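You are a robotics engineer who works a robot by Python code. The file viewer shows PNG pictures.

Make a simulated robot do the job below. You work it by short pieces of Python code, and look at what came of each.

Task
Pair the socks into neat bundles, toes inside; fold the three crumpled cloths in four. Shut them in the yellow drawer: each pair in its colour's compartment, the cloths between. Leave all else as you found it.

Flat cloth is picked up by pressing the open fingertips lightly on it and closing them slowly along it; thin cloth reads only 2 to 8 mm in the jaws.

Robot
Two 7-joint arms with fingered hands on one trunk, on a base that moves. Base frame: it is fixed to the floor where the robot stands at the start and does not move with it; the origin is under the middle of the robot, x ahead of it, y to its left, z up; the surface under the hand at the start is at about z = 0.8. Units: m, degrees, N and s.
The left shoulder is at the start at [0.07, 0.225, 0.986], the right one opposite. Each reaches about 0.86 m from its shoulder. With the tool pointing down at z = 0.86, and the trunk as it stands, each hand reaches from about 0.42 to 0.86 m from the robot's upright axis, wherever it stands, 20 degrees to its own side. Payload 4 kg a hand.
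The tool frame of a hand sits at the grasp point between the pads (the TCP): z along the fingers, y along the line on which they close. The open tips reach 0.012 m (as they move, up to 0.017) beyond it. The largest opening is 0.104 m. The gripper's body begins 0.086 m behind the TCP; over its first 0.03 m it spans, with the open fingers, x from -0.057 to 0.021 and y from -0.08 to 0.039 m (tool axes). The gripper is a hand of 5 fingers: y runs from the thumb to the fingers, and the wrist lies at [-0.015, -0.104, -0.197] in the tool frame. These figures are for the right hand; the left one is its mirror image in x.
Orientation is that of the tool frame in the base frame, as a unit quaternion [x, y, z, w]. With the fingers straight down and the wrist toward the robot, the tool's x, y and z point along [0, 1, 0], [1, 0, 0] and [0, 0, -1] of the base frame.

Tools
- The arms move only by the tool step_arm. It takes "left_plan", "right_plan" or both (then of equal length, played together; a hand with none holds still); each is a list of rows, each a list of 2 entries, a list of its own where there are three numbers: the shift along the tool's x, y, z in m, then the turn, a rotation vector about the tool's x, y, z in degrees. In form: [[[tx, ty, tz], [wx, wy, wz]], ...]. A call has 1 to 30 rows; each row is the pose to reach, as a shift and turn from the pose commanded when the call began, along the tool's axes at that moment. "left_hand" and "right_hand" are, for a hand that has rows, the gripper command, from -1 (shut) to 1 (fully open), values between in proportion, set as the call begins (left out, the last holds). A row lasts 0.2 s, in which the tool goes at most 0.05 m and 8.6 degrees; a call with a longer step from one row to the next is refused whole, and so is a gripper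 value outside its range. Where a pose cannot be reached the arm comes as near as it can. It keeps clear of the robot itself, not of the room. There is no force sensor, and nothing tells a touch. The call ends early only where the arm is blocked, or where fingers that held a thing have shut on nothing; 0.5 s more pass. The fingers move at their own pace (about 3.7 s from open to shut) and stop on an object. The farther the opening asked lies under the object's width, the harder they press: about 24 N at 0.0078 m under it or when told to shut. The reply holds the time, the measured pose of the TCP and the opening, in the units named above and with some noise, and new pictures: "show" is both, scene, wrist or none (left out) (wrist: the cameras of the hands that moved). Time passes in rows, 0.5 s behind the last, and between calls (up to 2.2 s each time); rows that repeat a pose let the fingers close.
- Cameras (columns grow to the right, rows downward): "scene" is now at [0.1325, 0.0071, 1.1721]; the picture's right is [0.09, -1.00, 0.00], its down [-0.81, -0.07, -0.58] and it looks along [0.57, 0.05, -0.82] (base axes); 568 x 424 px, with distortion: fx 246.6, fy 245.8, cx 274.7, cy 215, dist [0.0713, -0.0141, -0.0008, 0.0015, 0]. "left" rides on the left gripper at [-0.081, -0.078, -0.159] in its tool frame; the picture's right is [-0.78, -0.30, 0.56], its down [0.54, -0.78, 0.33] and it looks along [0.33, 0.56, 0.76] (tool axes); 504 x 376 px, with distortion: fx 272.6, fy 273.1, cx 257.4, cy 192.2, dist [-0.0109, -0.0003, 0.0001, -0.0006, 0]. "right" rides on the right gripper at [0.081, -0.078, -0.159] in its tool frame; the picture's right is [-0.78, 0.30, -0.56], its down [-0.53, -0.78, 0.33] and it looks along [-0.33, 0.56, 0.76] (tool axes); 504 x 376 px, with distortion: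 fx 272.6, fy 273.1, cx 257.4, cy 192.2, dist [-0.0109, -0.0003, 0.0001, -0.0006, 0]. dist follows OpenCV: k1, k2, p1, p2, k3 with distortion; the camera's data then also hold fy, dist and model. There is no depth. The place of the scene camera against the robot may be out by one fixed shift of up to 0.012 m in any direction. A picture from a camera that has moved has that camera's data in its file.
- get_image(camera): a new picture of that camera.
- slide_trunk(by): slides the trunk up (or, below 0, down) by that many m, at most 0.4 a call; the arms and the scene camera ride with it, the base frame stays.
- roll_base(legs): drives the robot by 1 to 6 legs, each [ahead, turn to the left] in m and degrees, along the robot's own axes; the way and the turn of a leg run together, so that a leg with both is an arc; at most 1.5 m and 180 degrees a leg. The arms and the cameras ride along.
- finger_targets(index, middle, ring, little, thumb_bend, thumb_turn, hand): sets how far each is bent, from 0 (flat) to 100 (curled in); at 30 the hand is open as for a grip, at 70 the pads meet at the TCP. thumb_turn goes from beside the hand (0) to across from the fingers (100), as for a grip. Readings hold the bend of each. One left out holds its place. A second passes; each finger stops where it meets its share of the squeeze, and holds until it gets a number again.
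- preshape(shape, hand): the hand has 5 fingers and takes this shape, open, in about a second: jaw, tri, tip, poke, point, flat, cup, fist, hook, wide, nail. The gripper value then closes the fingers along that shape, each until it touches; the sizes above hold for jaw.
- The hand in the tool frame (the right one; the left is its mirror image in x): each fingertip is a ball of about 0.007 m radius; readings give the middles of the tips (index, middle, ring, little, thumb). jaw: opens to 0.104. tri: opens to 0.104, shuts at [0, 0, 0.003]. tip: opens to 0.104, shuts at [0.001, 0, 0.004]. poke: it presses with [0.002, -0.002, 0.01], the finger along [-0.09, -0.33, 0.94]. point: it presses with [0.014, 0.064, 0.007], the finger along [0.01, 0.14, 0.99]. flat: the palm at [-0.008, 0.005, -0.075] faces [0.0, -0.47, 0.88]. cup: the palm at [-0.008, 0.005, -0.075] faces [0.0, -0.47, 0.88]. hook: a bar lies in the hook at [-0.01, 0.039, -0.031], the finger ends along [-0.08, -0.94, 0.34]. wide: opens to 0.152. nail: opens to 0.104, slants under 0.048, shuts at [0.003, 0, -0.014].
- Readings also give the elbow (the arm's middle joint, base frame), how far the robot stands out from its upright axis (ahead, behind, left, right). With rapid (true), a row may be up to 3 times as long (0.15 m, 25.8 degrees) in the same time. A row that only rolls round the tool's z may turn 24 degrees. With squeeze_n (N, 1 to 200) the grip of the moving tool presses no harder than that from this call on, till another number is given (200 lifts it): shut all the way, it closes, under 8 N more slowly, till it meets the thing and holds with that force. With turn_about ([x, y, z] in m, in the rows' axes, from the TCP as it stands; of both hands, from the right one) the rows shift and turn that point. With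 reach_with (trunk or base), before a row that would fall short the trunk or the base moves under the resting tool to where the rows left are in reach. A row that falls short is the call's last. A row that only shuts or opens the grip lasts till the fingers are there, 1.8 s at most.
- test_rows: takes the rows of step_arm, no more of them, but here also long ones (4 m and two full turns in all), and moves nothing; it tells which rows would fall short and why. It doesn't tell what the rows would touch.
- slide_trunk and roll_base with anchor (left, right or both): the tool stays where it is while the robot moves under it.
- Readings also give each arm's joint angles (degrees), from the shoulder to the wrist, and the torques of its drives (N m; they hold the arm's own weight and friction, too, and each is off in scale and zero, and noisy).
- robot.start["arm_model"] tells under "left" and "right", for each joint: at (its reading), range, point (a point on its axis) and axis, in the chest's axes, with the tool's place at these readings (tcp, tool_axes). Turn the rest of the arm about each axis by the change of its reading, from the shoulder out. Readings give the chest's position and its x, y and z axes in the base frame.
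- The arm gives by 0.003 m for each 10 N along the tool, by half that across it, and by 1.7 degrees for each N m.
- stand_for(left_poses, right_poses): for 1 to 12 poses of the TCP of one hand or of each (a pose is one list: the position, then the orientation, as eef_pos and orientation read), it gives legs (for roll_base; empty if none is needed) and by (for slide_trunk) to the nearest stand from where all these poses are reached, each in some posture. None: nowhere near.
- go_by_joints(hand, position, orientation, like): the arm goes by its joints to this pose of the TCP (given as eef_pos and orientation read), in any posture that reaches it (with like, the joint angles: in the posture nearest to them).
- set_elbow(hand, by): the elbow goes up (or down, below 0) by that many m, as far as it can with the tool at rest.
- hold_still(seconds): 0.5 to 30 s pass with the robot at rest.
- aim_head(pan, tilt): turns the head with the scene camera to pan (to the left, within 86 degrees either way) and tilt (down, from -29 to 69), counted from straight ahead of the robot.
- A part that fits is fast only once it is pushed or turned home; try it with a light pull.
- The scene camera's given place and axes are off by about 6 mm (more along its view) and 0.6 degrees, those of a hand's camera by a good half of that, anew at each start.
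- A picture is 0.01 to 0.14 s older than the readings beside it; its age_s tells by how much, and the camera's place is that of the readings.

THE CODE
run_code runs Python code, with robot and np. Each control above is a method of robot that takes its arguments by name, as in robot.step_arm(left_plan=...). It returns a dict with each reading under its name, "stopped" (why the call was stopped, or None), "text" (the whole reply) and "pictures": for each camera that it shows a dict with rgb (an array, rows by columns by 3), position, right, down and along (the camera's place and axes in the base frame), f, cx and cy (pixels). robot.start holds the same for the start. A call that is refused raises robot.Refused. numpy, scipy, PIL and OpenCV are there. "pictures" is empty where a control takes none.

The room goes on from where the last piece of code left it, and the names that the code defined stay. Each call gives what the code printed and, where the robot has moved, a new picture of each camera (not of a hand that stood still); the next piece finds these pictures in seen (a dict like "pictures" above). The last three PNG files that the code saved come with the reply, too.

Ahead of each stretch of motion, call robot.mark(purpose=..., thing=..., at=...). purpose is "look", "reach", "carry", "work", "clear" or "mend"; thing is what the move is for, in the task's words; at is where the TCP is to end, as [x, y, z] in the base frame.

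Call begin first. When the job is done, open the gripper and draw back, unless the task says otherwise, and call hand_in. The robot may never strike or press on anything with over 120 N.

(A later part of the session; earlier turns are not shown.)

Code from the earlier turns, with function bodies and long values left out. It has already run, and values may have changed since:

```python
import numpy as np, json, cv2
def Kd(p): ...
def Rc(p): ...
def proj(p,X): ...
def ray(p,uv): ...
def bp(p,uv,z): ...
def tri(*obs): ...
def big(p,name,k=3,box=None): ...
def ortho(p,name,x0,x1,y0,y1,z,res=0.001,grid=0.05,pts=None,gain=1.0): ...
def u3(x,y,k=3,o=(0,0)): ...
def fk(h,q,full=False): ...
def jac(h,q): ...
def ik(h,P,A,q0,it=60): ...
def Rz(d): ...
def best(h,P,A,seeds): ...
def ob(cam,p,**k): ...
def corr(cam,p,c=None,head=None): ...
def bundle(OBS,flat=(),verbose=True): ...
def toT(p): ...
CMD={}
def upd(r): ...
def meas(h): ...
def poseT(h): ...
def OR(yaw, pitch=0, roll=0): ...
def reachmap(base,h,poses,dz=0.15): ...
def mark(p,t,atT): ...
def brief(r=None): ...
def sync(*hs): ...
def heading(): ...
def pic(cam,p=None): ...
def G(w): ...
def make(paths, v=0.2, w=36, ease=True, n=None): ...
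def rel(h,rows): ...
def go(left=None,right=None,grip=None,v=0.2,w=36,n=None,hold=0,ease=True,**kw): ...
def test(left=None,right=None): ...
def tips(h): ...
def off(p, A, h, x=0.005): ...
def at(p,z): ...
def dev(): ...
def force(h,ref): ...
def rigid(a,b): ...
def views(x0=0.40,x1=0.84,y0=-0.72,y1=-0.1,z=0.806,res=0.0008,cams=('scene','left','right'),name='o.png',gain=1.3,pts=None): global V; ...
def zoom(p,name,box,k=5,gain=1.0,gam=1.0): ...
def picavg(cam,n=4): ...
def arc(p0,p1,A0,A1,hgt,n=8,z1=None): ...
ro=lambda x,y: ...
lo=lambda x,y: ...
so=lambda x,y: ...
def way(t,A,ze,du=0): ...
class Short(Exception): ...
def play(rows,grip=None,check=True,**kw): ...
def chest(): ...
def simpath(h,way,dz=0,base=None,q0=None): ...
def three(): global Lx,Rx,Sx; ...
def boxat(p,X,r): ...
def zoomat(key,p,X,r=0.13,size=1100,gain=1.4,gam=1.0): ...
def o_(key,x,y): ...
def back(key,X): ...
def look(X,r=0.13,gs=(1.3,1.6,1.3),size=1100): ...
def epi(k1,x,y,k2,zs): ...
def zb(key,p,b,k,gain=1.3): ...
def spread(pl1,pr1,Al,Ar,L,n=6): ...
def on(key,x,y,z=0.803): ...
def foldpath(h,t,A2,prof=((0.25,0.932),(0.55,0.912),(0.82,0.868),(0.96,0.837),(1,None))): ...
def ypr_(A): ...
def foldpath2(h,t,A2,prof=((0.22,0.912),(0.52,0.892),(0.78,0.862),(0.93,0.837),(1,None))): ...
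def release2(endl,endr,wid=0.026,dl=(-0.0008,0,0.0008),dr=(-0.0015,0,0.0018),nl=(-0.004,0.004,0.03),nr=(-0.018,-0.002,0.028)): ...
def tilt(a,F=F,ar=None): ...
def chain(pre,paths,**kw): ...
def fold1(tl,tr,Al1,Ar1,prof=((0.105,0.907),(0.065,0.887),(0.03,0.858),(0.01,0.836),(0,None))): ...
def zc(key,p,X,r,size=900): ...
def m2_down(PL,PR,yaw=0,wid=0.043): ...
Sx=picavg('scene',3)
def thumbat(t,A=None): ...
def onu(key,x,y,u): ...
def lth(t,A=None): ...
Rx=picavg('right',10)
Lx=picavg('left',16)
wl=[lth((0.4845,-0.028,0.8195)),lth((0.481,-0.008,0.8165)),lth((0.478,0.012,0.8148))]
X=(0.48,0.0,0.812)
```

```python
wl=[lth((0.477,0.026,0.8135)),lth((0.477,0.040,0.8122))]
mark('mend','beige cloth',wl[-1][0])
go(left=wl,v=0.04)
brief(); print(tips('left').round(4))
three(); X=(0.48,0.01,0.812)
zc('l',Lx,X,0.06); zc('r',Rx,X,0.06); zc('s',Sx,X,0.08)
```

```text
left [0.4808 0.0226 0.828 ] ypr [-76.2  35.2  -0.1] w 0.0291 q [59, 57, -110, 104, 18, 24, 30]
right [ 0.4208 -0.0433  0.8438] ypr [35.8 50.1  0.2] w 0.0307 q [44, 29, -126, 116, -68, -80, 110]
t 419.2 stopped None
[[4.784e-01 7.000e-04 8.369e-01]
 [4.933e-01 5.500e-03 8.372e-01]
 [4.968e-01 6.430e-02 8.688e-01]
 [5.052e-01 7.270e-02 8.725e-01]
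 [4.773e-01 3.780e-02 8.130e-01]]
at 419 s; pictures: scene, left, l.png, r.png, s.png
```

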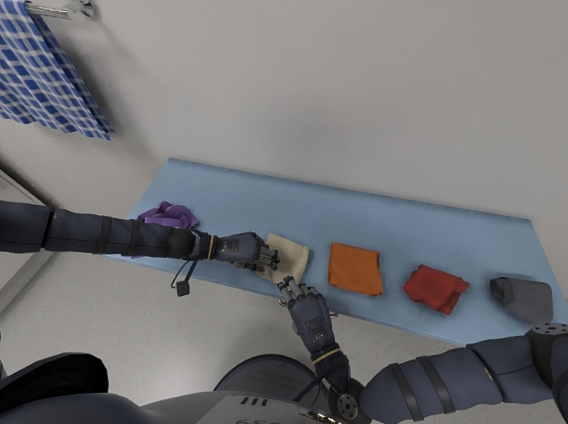

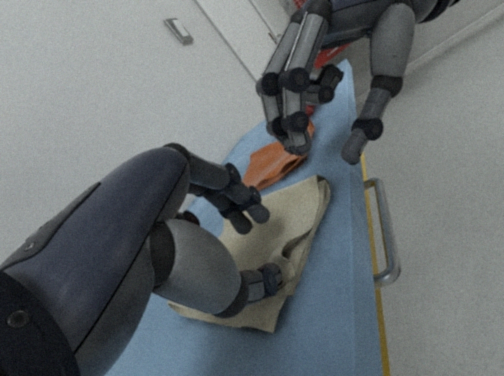

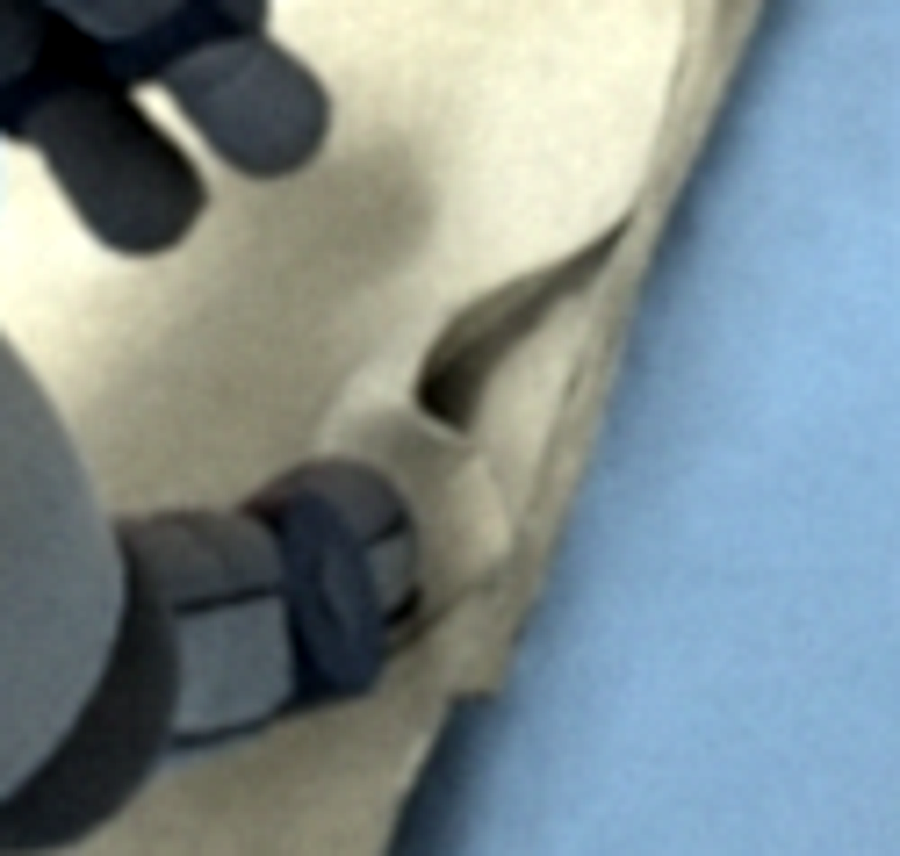

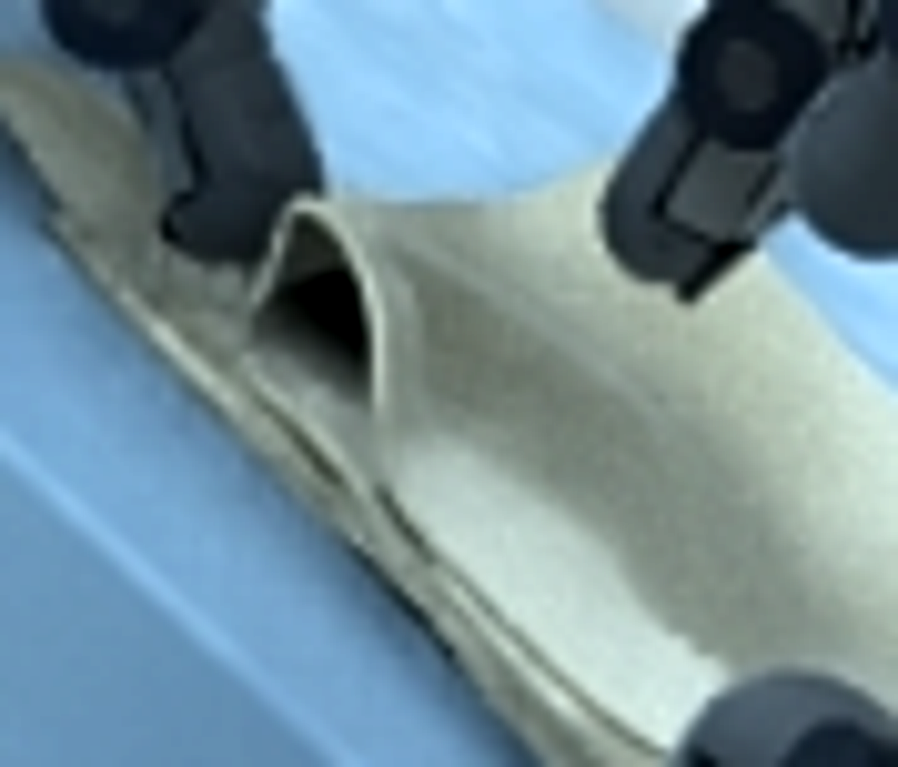

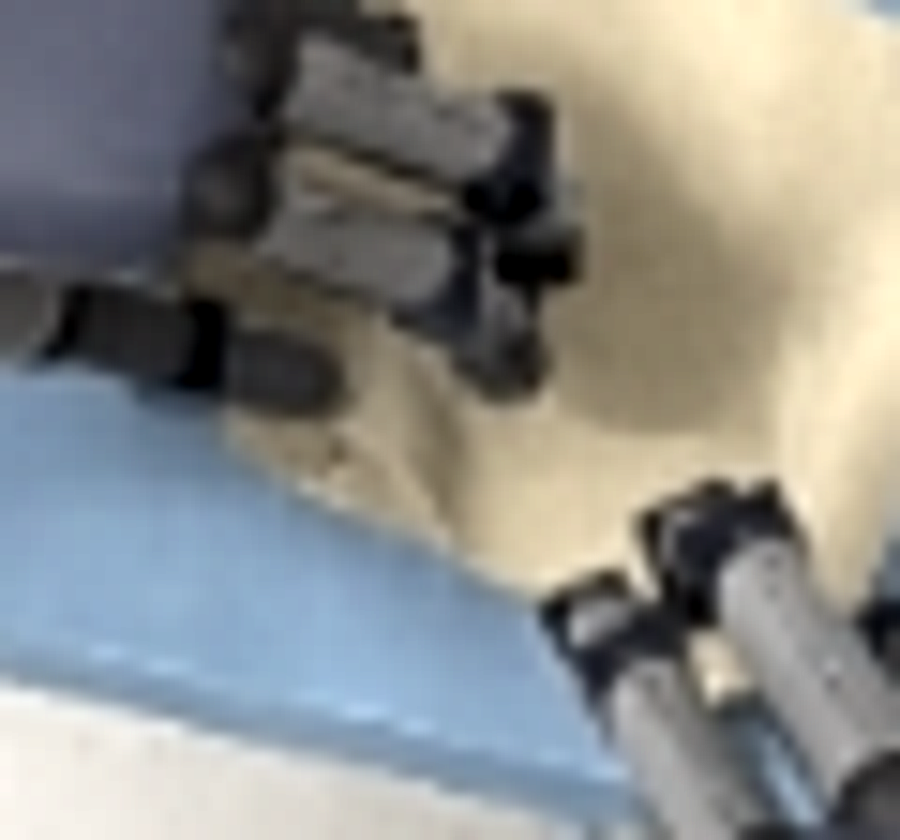

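```python
AP=OR(24,40,0)
wr=[thumbat((0.45,-0.053,0.833),OR(29,44,0)),thumbat((0.477,-0.050,0.825),AP),thumbat((0.479,-0.049,0.8125),AP)]
mark('mend','beige cloth',wr[-1][0])
go(right=wr,v=0.09)
print(tips('right').round(4))
wl=[lth((0.477,0.044,0.8147)),lth((0.4785,0.062,0.8135))]
go(left=wl,v=0.04)
brief(); print(tips('left').round(4))
three(); X=(0.48,0.03,0.812)
zc('l',Lx,X,0.06); zc('r',Rx,X,0.06); zc('s',Sx,X,0.08)
```

```text
[[ 0.5067 -0.0274  0.8407]
 [ 0.5149 -0.0444  0.8402]
 [ 0.4654 -0.0832  0.8674]
 [ 0.4659 -0.0962  0.8716]
 [ 0.4789 -0.0498  0.8126]]
left [0.4827 0.045  0.8292] ypr [-76.2  35.2  -0.1] w 0.0314 q [60, 60, -112, 103, 16, 28, 32]
right [ 0.4926 -0.0432  0.8293] ypr [24.1 40.1 -0. ] w 0.0307 q [46, 25, -115, 113, -46, -81, 105]
t 422.0 stopped None
[[0.4803 0.0231 0.8381]
 [0.4952 0.0279 0.8384]
 [0.4987 0.0867 0.87  ]
 [0.507  0.0951 0.8737]
 [0.4795 0.0617 0.814 ]]
at 422 s; pictures: scene, right, left, l.png, r.png, s.png
```

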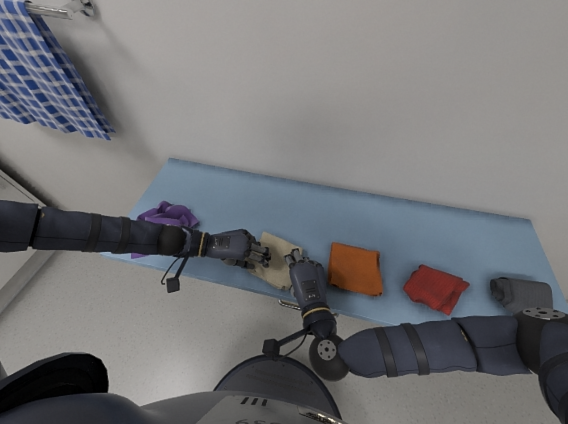

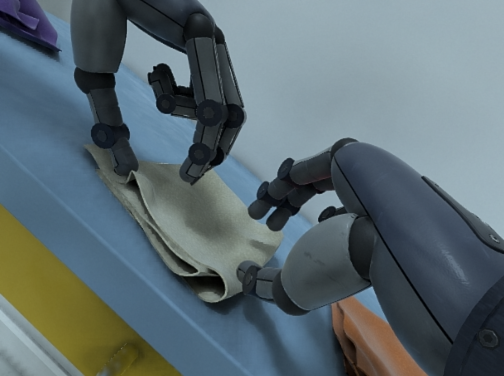

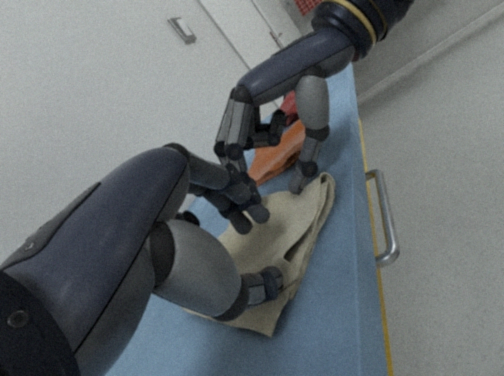

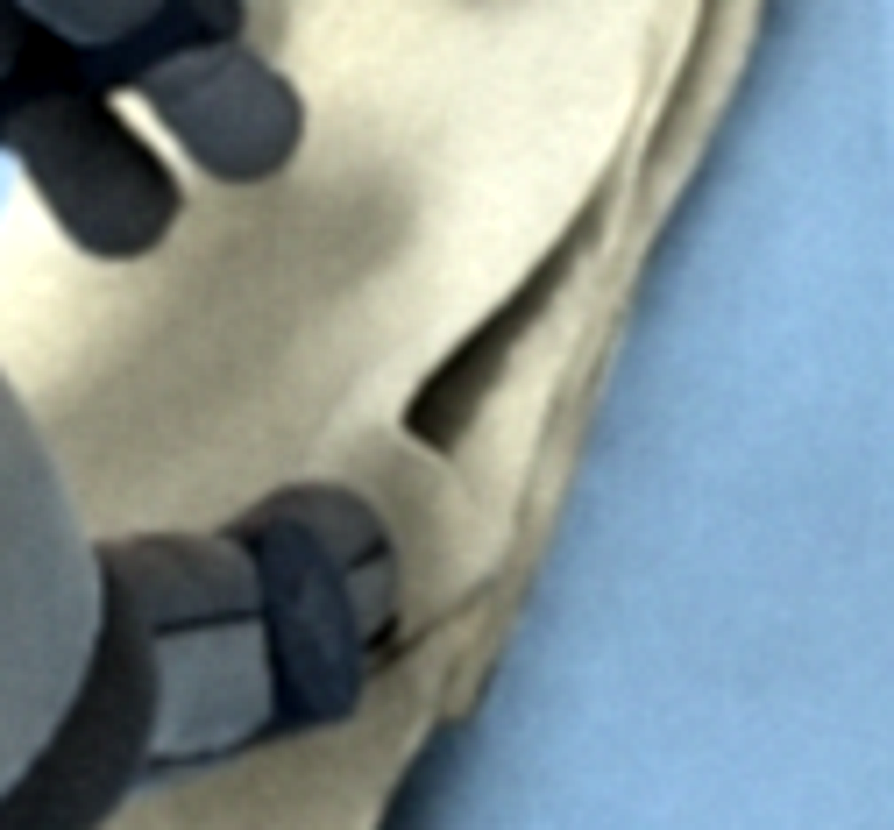

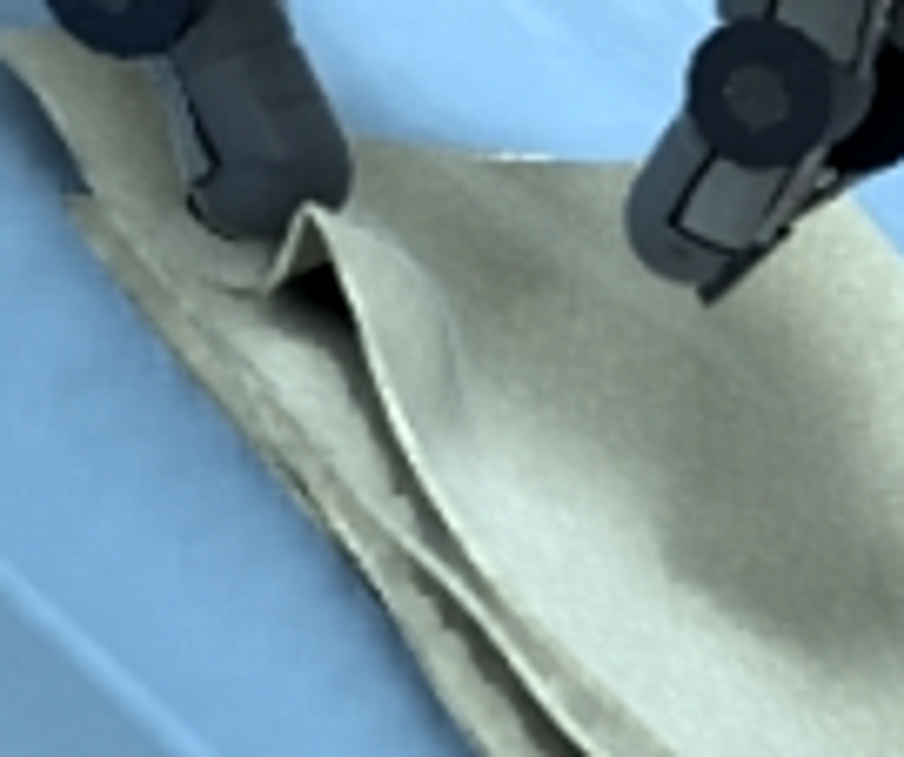

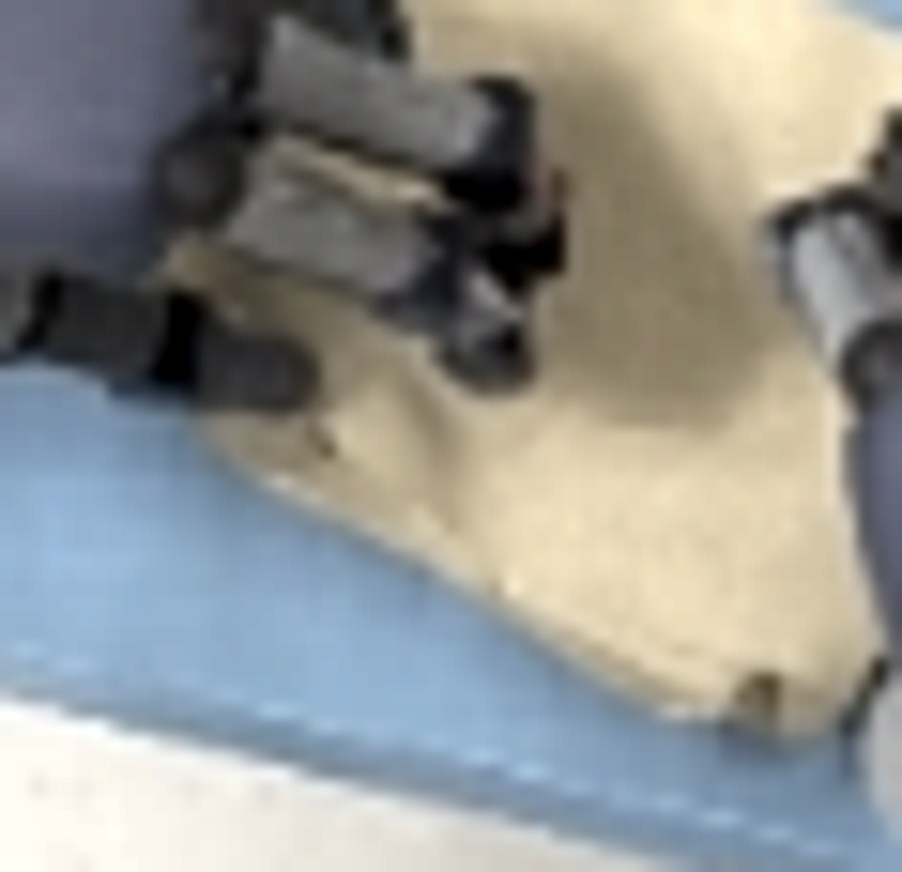

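```python
wl=[lth((0.480,0.069,0.8175)),lth((0.481,0.080,0.826)),lth((0.48,0.105,0.845))]
mark('clear','beige cloth',wl[-1][0])
go(left=wl,v=0.06)
brief()
three(); X=(0.49,0.04,0.812)
zc('l',Lx,X,0.06); zc('r',Rx,X,0.06); zc('s',Sx,(0.52,0.01,0.81),0.11)
```

```text
left [0.4838 0.088  0.8602] ypr [-76.2  35.2  -0.1] w 0.031 q [70, 66, -119, 105, 13, 33, 38]
right [ 0.4927 -0.0432  0.8293] ypr [24.2 40.1 -0.2] w 0.0307 q [46, 25, -115, 113, -46, -81, 105]
t 423.5 stopped None
at 424 s; pictures: scene, left, l.png, r.png, s.png
```

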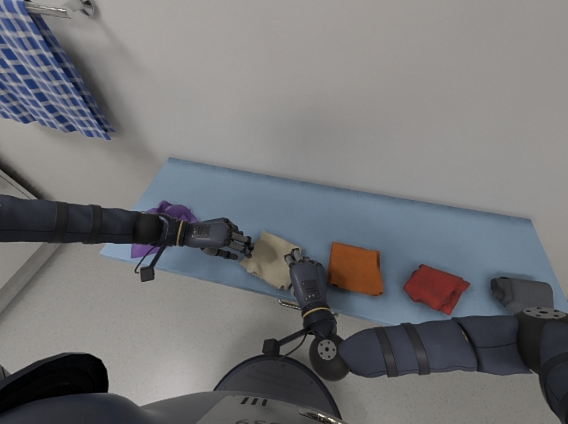

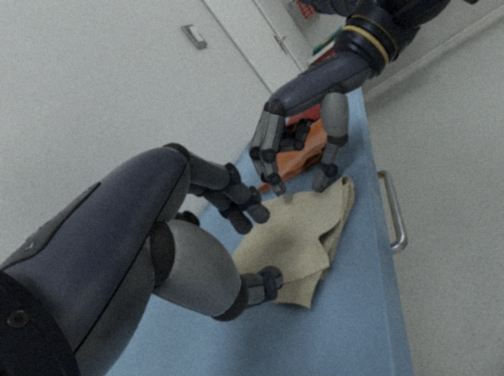

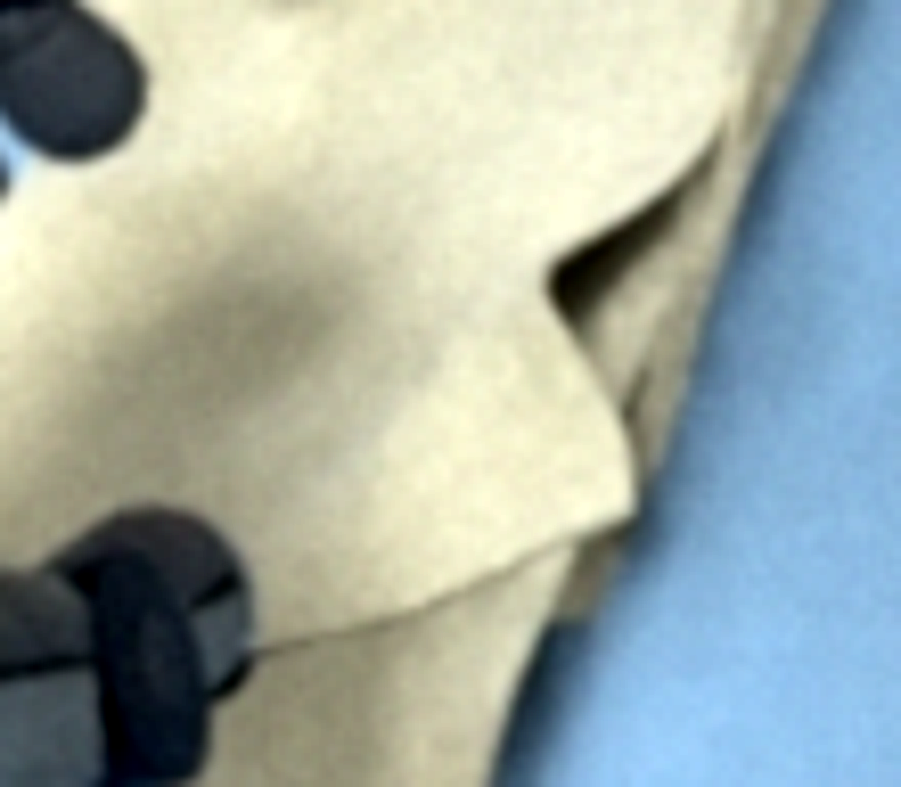

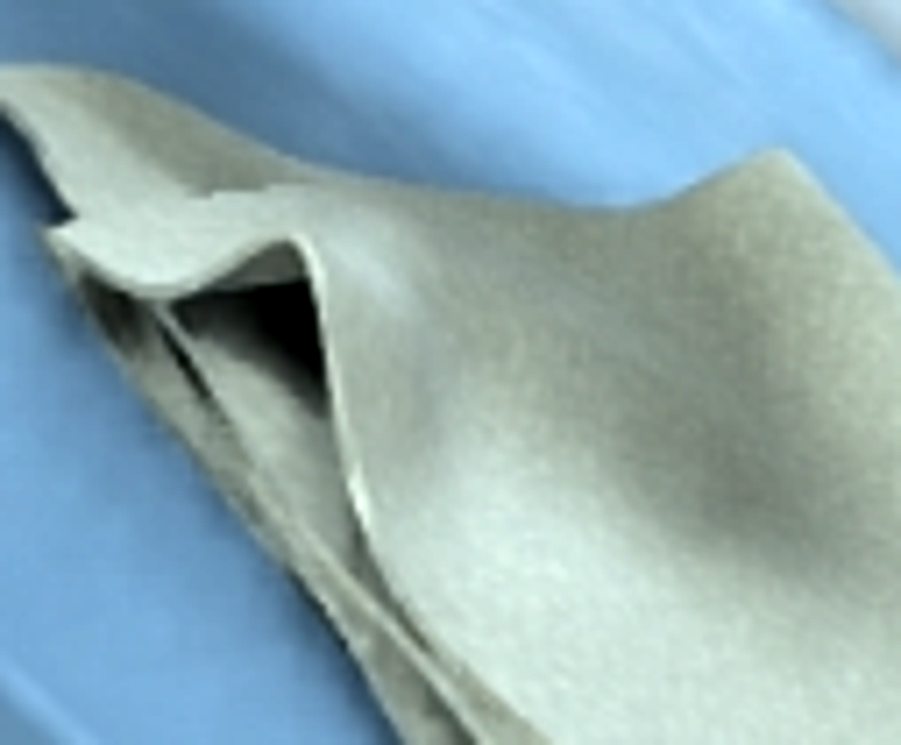

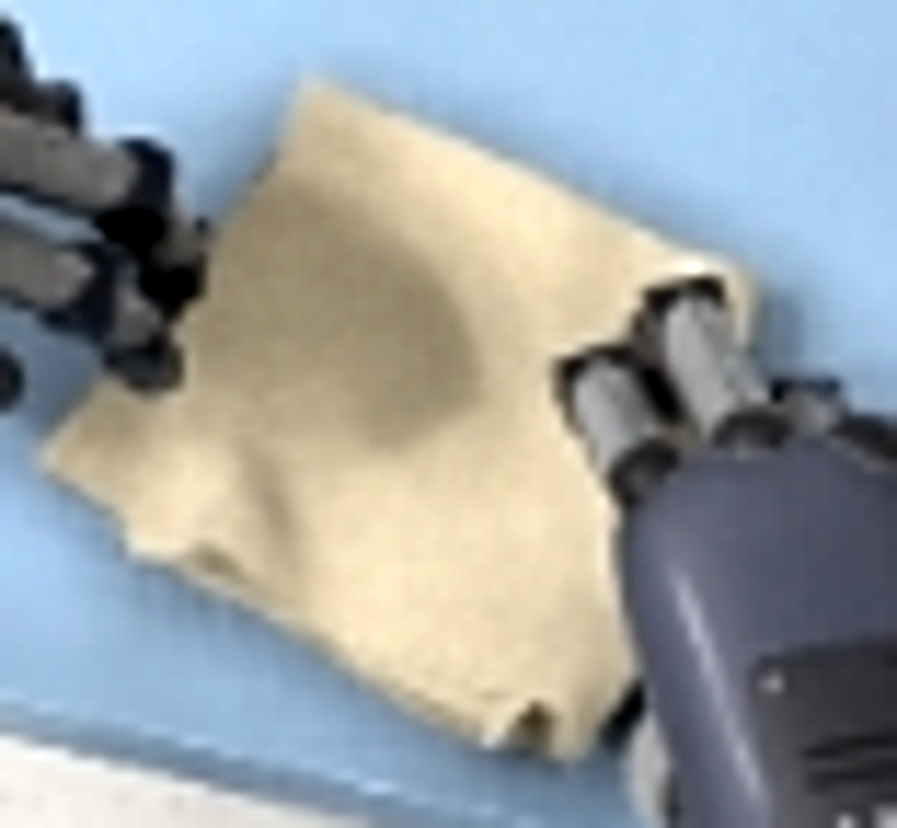

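```python
ap=tri(o_('l',552,275),o_('r',300,235)); print('apex',ap)
print('corner',tri(o_('l',636,515),o_('r',45,232)))
a=ap[0]; d=np.array([0.36,0.93,0]); inn=np.array([0.93,-0.36,0])
c=a+inn*0.008
wl=[lth(at(c,0.846)+d*0.025),lth(at(c,a[2]+0.013)+d*0.001),lth(at(c,0.822)+d*0.005),lth(at(c,0.8132)+d*0.009)]
mark('mend','beige cloth',wl[-1][0])
go(left=wl,v=0.06,hold=1)
brief()
three(); X=(0.49,0.04,0.812)
zc('l',Lx,X,0.06); zc('r',Rx,X,0.06); zc('s',Sx,(0.52,0.01,0.81),0.11)
```

```text
apex (array([0.4652, 0.0509, 0.8212]), [0.0017, 0.0017])
corner (array([0.4635, 0.0705, 0.806 ]), [0.0013, 0.0013])
left [0.48   0.0393 0.829 ] ypr [-76.2  35.2  -0.1] w 0.031 q [60, 59, -112, 104, 17, 27, 31]
right [ 0.4927 -0.0432  0.8292] ypr [24.2 40.1 -0.2] w 0.0307 q [46, 25, -115, 113, -46, -81, 105]
t 425.5 stopped None
at 426 s; pictures: scene, left, l.png, r.png, s.png
```

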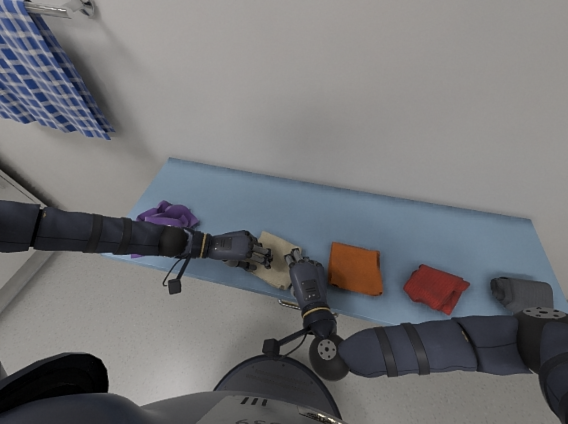

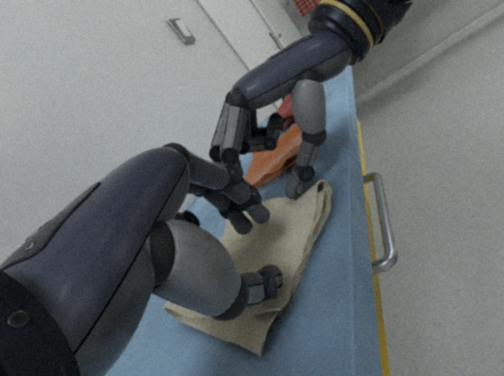

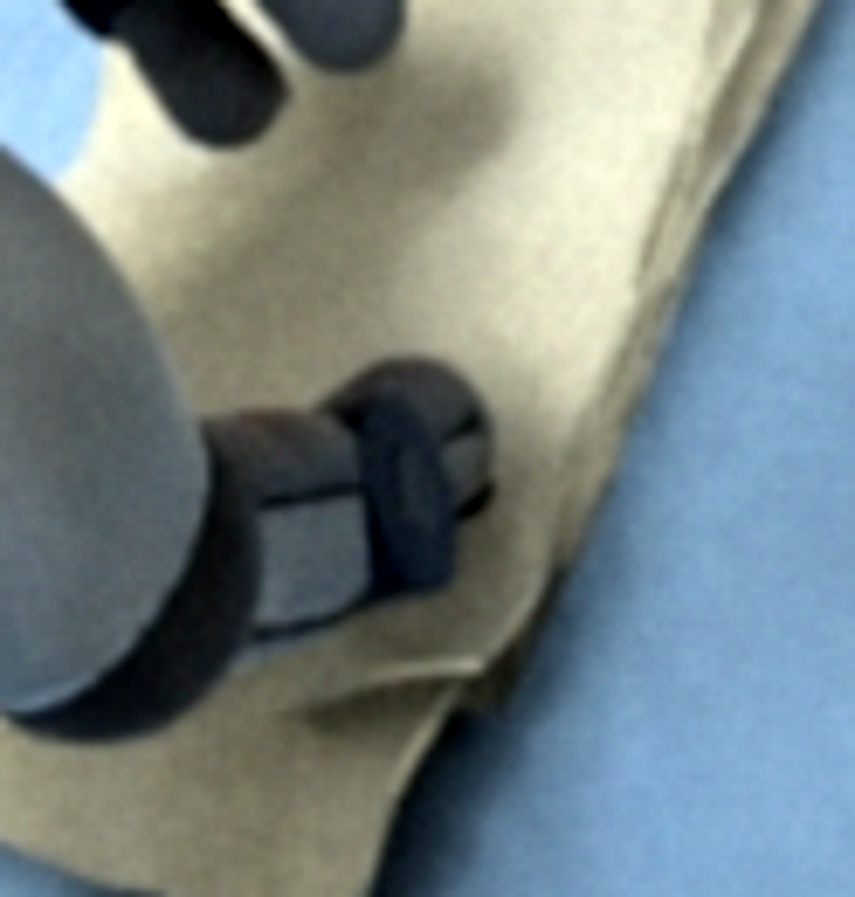

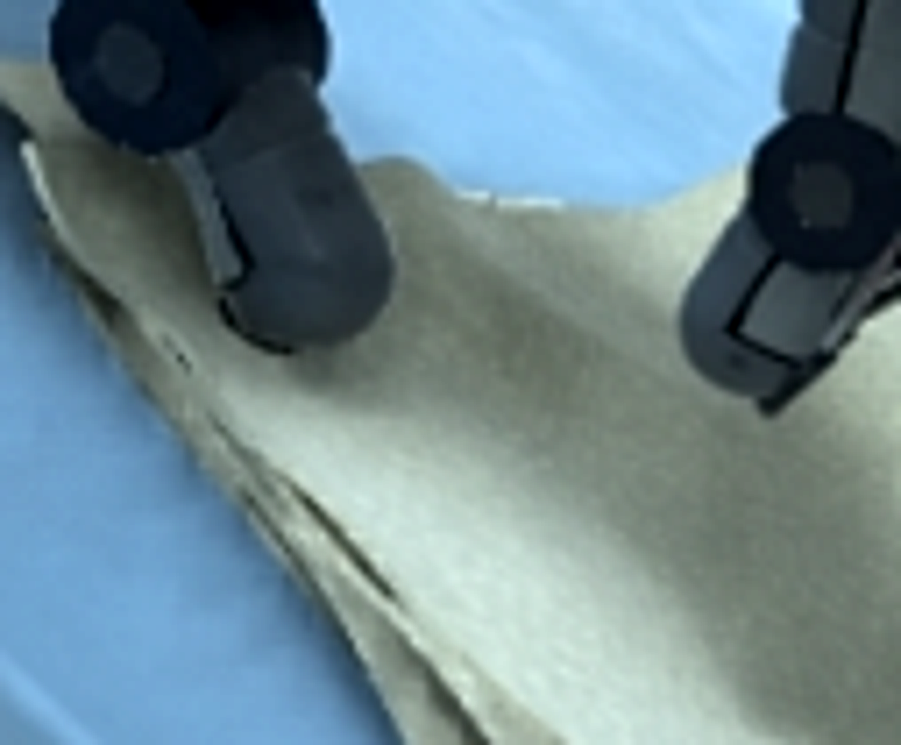

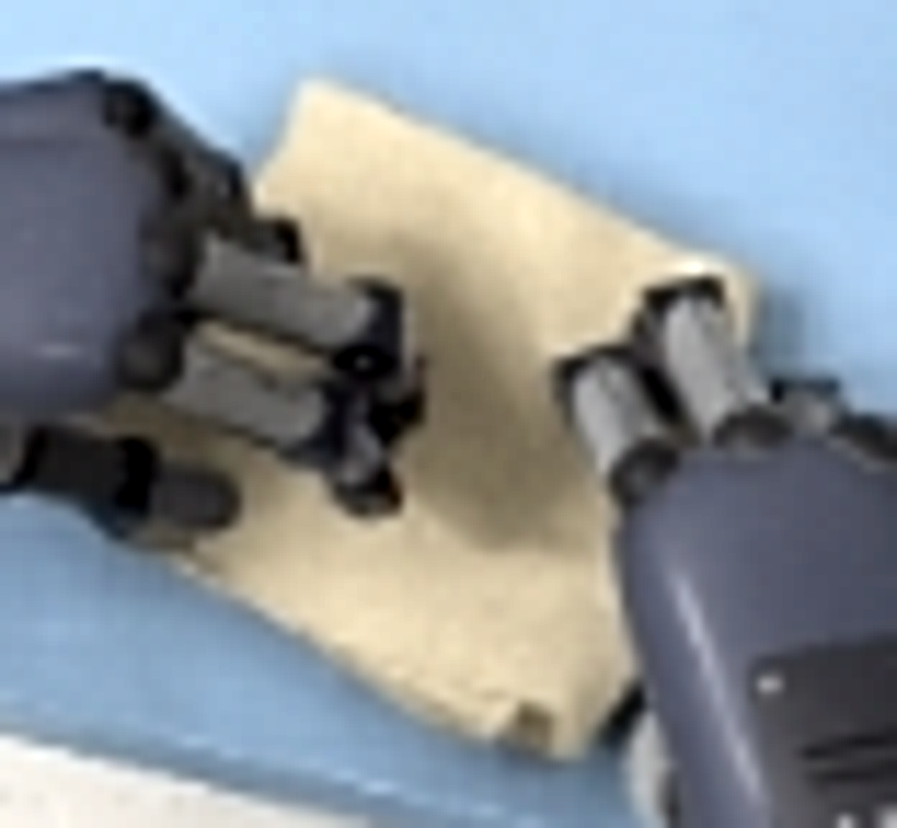

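```python
pl,Al=CMD['left']; pr,Ar=CMD['right']
wl=[(pl+[0,0.004,0.025],Al),((0.50,0.09,0.91),OR(-70,26,0)),((0.52,0.13,0.96),OR(-60,18,0))]
wr=[(pr+[-0.002,-0.002,0.025],Ar),((0.50,-0.09,0.91),OR(28,34,5)),((0.51,-0.15,0.97),OR(32,26,10))]
mark('clear','beige cloth',wl[-1][0])
go(left=wl,right=wr)
brief()
views(0.40,0.70,-0.12,0.50,0.806,0.0007,cams=('scene','right'))
zoomat('s',picavg('scene',4),(0.54,0.36,0.81),0.14,1000,1.5)
```

```text
left [0.5199 0.1298 0.9593] ypr [-59.9  17.8   0.1] w 0.0314 q [118, 73, -147, 124, -43, 12, 116]
right [ 0.5103 -0.1501  0.97  ] ypr [31.9 26.2 10. ] w 0.0307 q [80, 61, -115, 141, -10, -44, 97]
t 427.4 stopped None
at 427 s; pictures: scene, right, left, o.png, s.png
```

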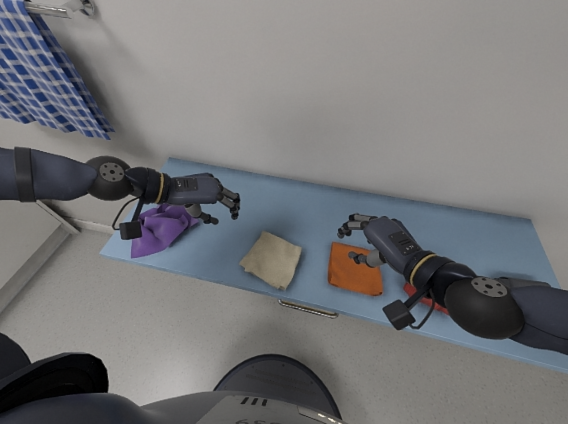

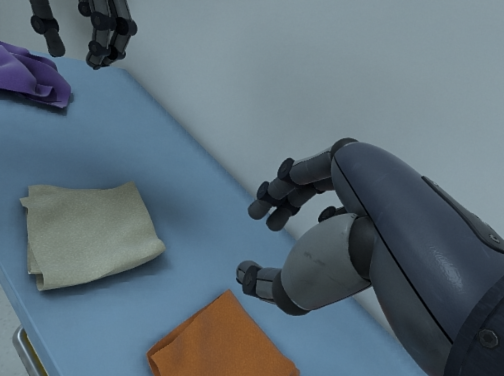

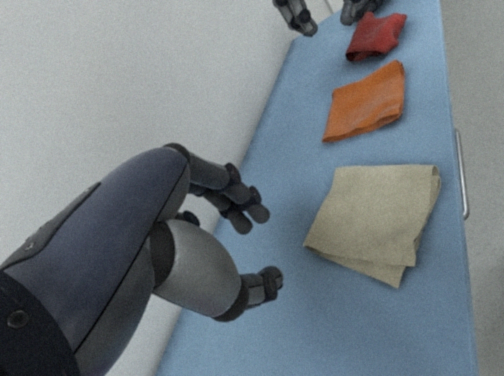

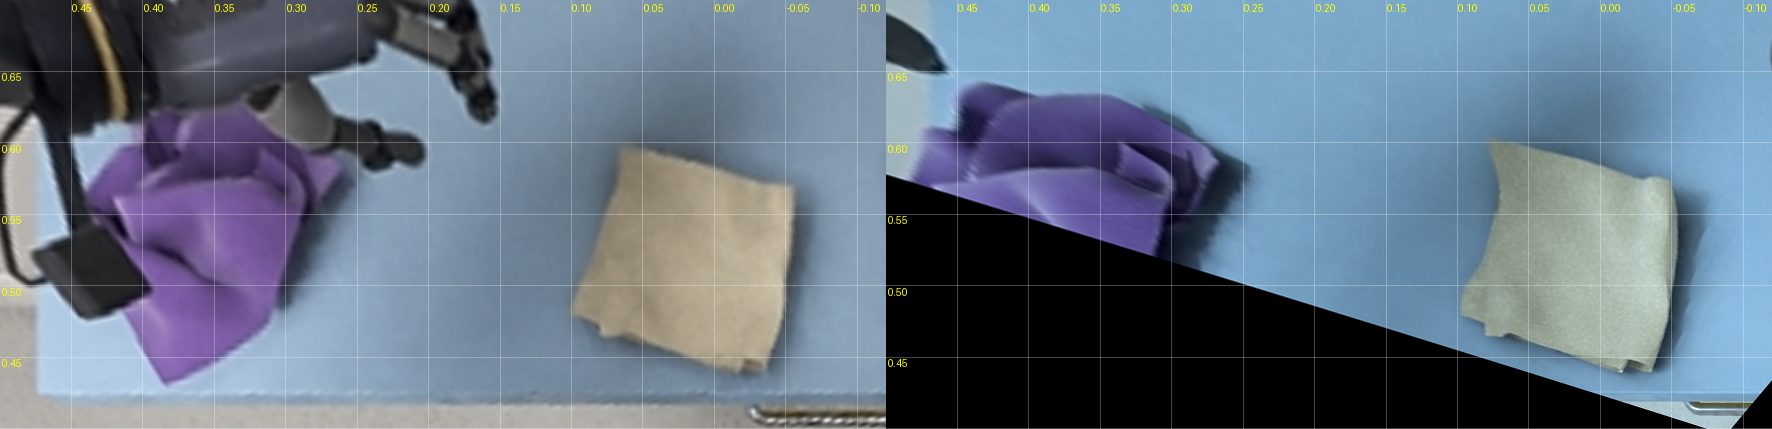

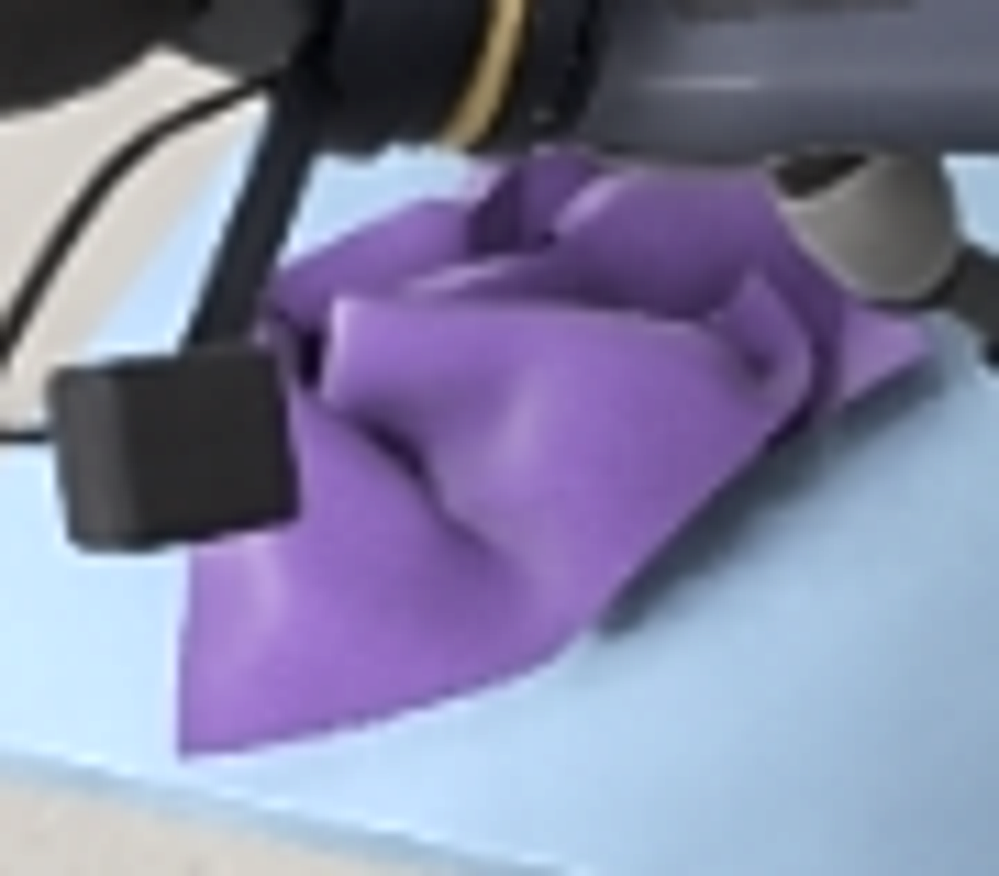

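```python
vc=0.26
WL=[((0.41,0.385,0.80),OR(5,50,0)),((0.50,0.32,1.12),OR(-10,15,-20)),((0.548,vc+0.1075,1.085),OR(-20,8,-10)),((0.675,vc+0.1075,0.926),OR(-16,25,-5)),((0.548,vc+0.11,0.8225),OR(-14,38,0)),((0.551,vc,0.811),OR(-90,0,3)),((0.486,vc,0.938),OR(-90,0,5)),((0.486,vc-0.11,0.825),OR(-90,-16,5))]
WR=[((0.50,0.27,0.89),OR(20,10,55)),((0.548,vc-0.1075,1.085),OR(22,8,8)),((0.675,vc-0.1075,0.926),OR(18,25,5)),((0.548,vc-0.11,0.8225),OR(14,38,0)),((0.637,vc,0.811),OR(90,0,7)),((0.569,vc,0.938),OR(90,0,5)),((0.569,vc-0.11,0.825),OR(90,27,5))]
c,hd=chest(); print(c,hd)
b=np.array([0.098,-0.079])
for H in (22,28,34):
    print('H',H)
    for h,W in(('left',WL),('right',WR)):
        for e in simpath(h,W,base=(c[0],c[1],H)): print(' ',h,e)
```

```text
[ 0.09847533 -0.07958146  1.235     ] 1.3524851925290342
H 22
  left (0, [34, 66, -100, 95, -90, -60, 156])
  left (0, [131, 69, -133, 111, -51, 30, 170])
  left (0, [120, 57, -128, 92, -45, 39, 152])
  left (0, [75, 44, -97, 68, -34, 17, 118])
  left (0, [16, 48, -39, 83, -32, 16, 78])
  left (0, [64, 32, -85, 63, -67, 67, 85])
  left (0, [72, 50, -83, 94, -67, 69, 102])
  left (0, [70, 32, -98, 98, -97, 57, 130])
  right (0, [52, 15, -93, 94, -18, -41, 140])
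  right (0, [98, 18, -93, 114, 51, -86, 102])
  right (0, [82, 16, -111, 95, 13, -73, 112])
  right (0, [62, -1, -123, 89, -6, -103, 125])
  right (0, [72, -17, -144, 12, -4, 46, 117])
  right (0, [107, -10, -143, 67, -2, 22, 130])
  right (0, [62, 30, -100, 82, -25, 11, 92])
H 28
  left (0, [4, 57, -53, 93, -113, -36, 162])
  left (0, [117, 61, -119, 106, -51, 31, 170])
  left (0, [109, 49, -115, 86, -48, 42, 153])
  left (0, [73, 34, -91, 60, -41, 22, 121])
  left (0, [26, 43, -47, 78, -38, 18, 83])
  left (0, [66, 21, -87, 54, -66, 70, 82])
  left (0, [75, 41, -85, 88, -66, 70, 100])
  left (0, [72, 24, -101, 92, -93, 56, 127])
  right (0, [51, 22, -93, 99, -20, -44, 143])
  right (0, [96, 25, -91, 119, 50, -90, 103])
  right (0, [80, 25, -109, 101, 11, -77, 112])
  right (0, [61, 6, -120, 93, -8, -107, 125])
  right (0, [82, -4, -143, 38, -2, 32, 117])
  right (0, [109, -2, -145, 75, -3, 17, 131])
  right (0, [58, 39, -96, 88, -32, 9, 97])
H 34
  left (0, [-10, 18, 0, 90, -60, 30, 74])
  left (0, [131, 41, -144, 101, 0, 23, 130])
  left (0, [122, 29, -143, 80, -5, 35, 124])
  left (0, [82, 21, -113, 51, -2, 23, 97])
  left (0, [42, 40, -71, 73, -5, 16, 59])
  left (0, [78, 7, -118, 42, -34, 65, 69])
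  left (0, [98, 26, -121, 81, -36, 56, 83])
  left (0, [97, 2, -137, 86, -50, 30, 108])
  right (0, [51, 28, -92, 103, -22, -48, 146])
  right (0, [94, 32, -89, 124, 49, -94, 104])
  right (0, [78, 33, -107, 106, 9, -80, 112])
  right (0, [59, 12, -117, 97, -10, -110, 125])
  right (0, [87, 5, -143, 51, 0, 25, 115])
  right (0, [111, 7, -145, 82, -13, 13, 139])
  right (0, [51, 47, -87, 93, -50, 8, 111])
at 427 s; pictures: none, as the robot has not moved
```

```python
mark('reach','purple cloth',(0.385,0.30,0.96))
upd(robot.roll_base(legs=[[0,27.5]])); sync()
print(chest()); brief()
three()
zoomat('s',Sx,(0.54,0.35,0.815),0.14,1100,1.6); zoomat('r',Rx,(0.54,0.35,0.815),0.14,1100,1.8); zoomat('l',Lx,(0.54,0.35,0.815),0.14,1100,1.8)
```

```text
(array([ 0.09859683, -0.07992092,  1.235     ]), np.float64(29.268658345054828))
left [0.373  0.3027 0.9596] ypr [-32.   17.9   0.1] w 0.0314 q [118, 73, -147, 124, -43, 12, 116]
right [0.4953 0.0505 0.9695] ypr [60.2 26.2 10. ] w 0.0307 q [80, 61, -115, 141, -10, -43, 97]
t 429.4 stopped None
at 429 s; pictures: scene, right, left, s.png, r.png, l.png
```

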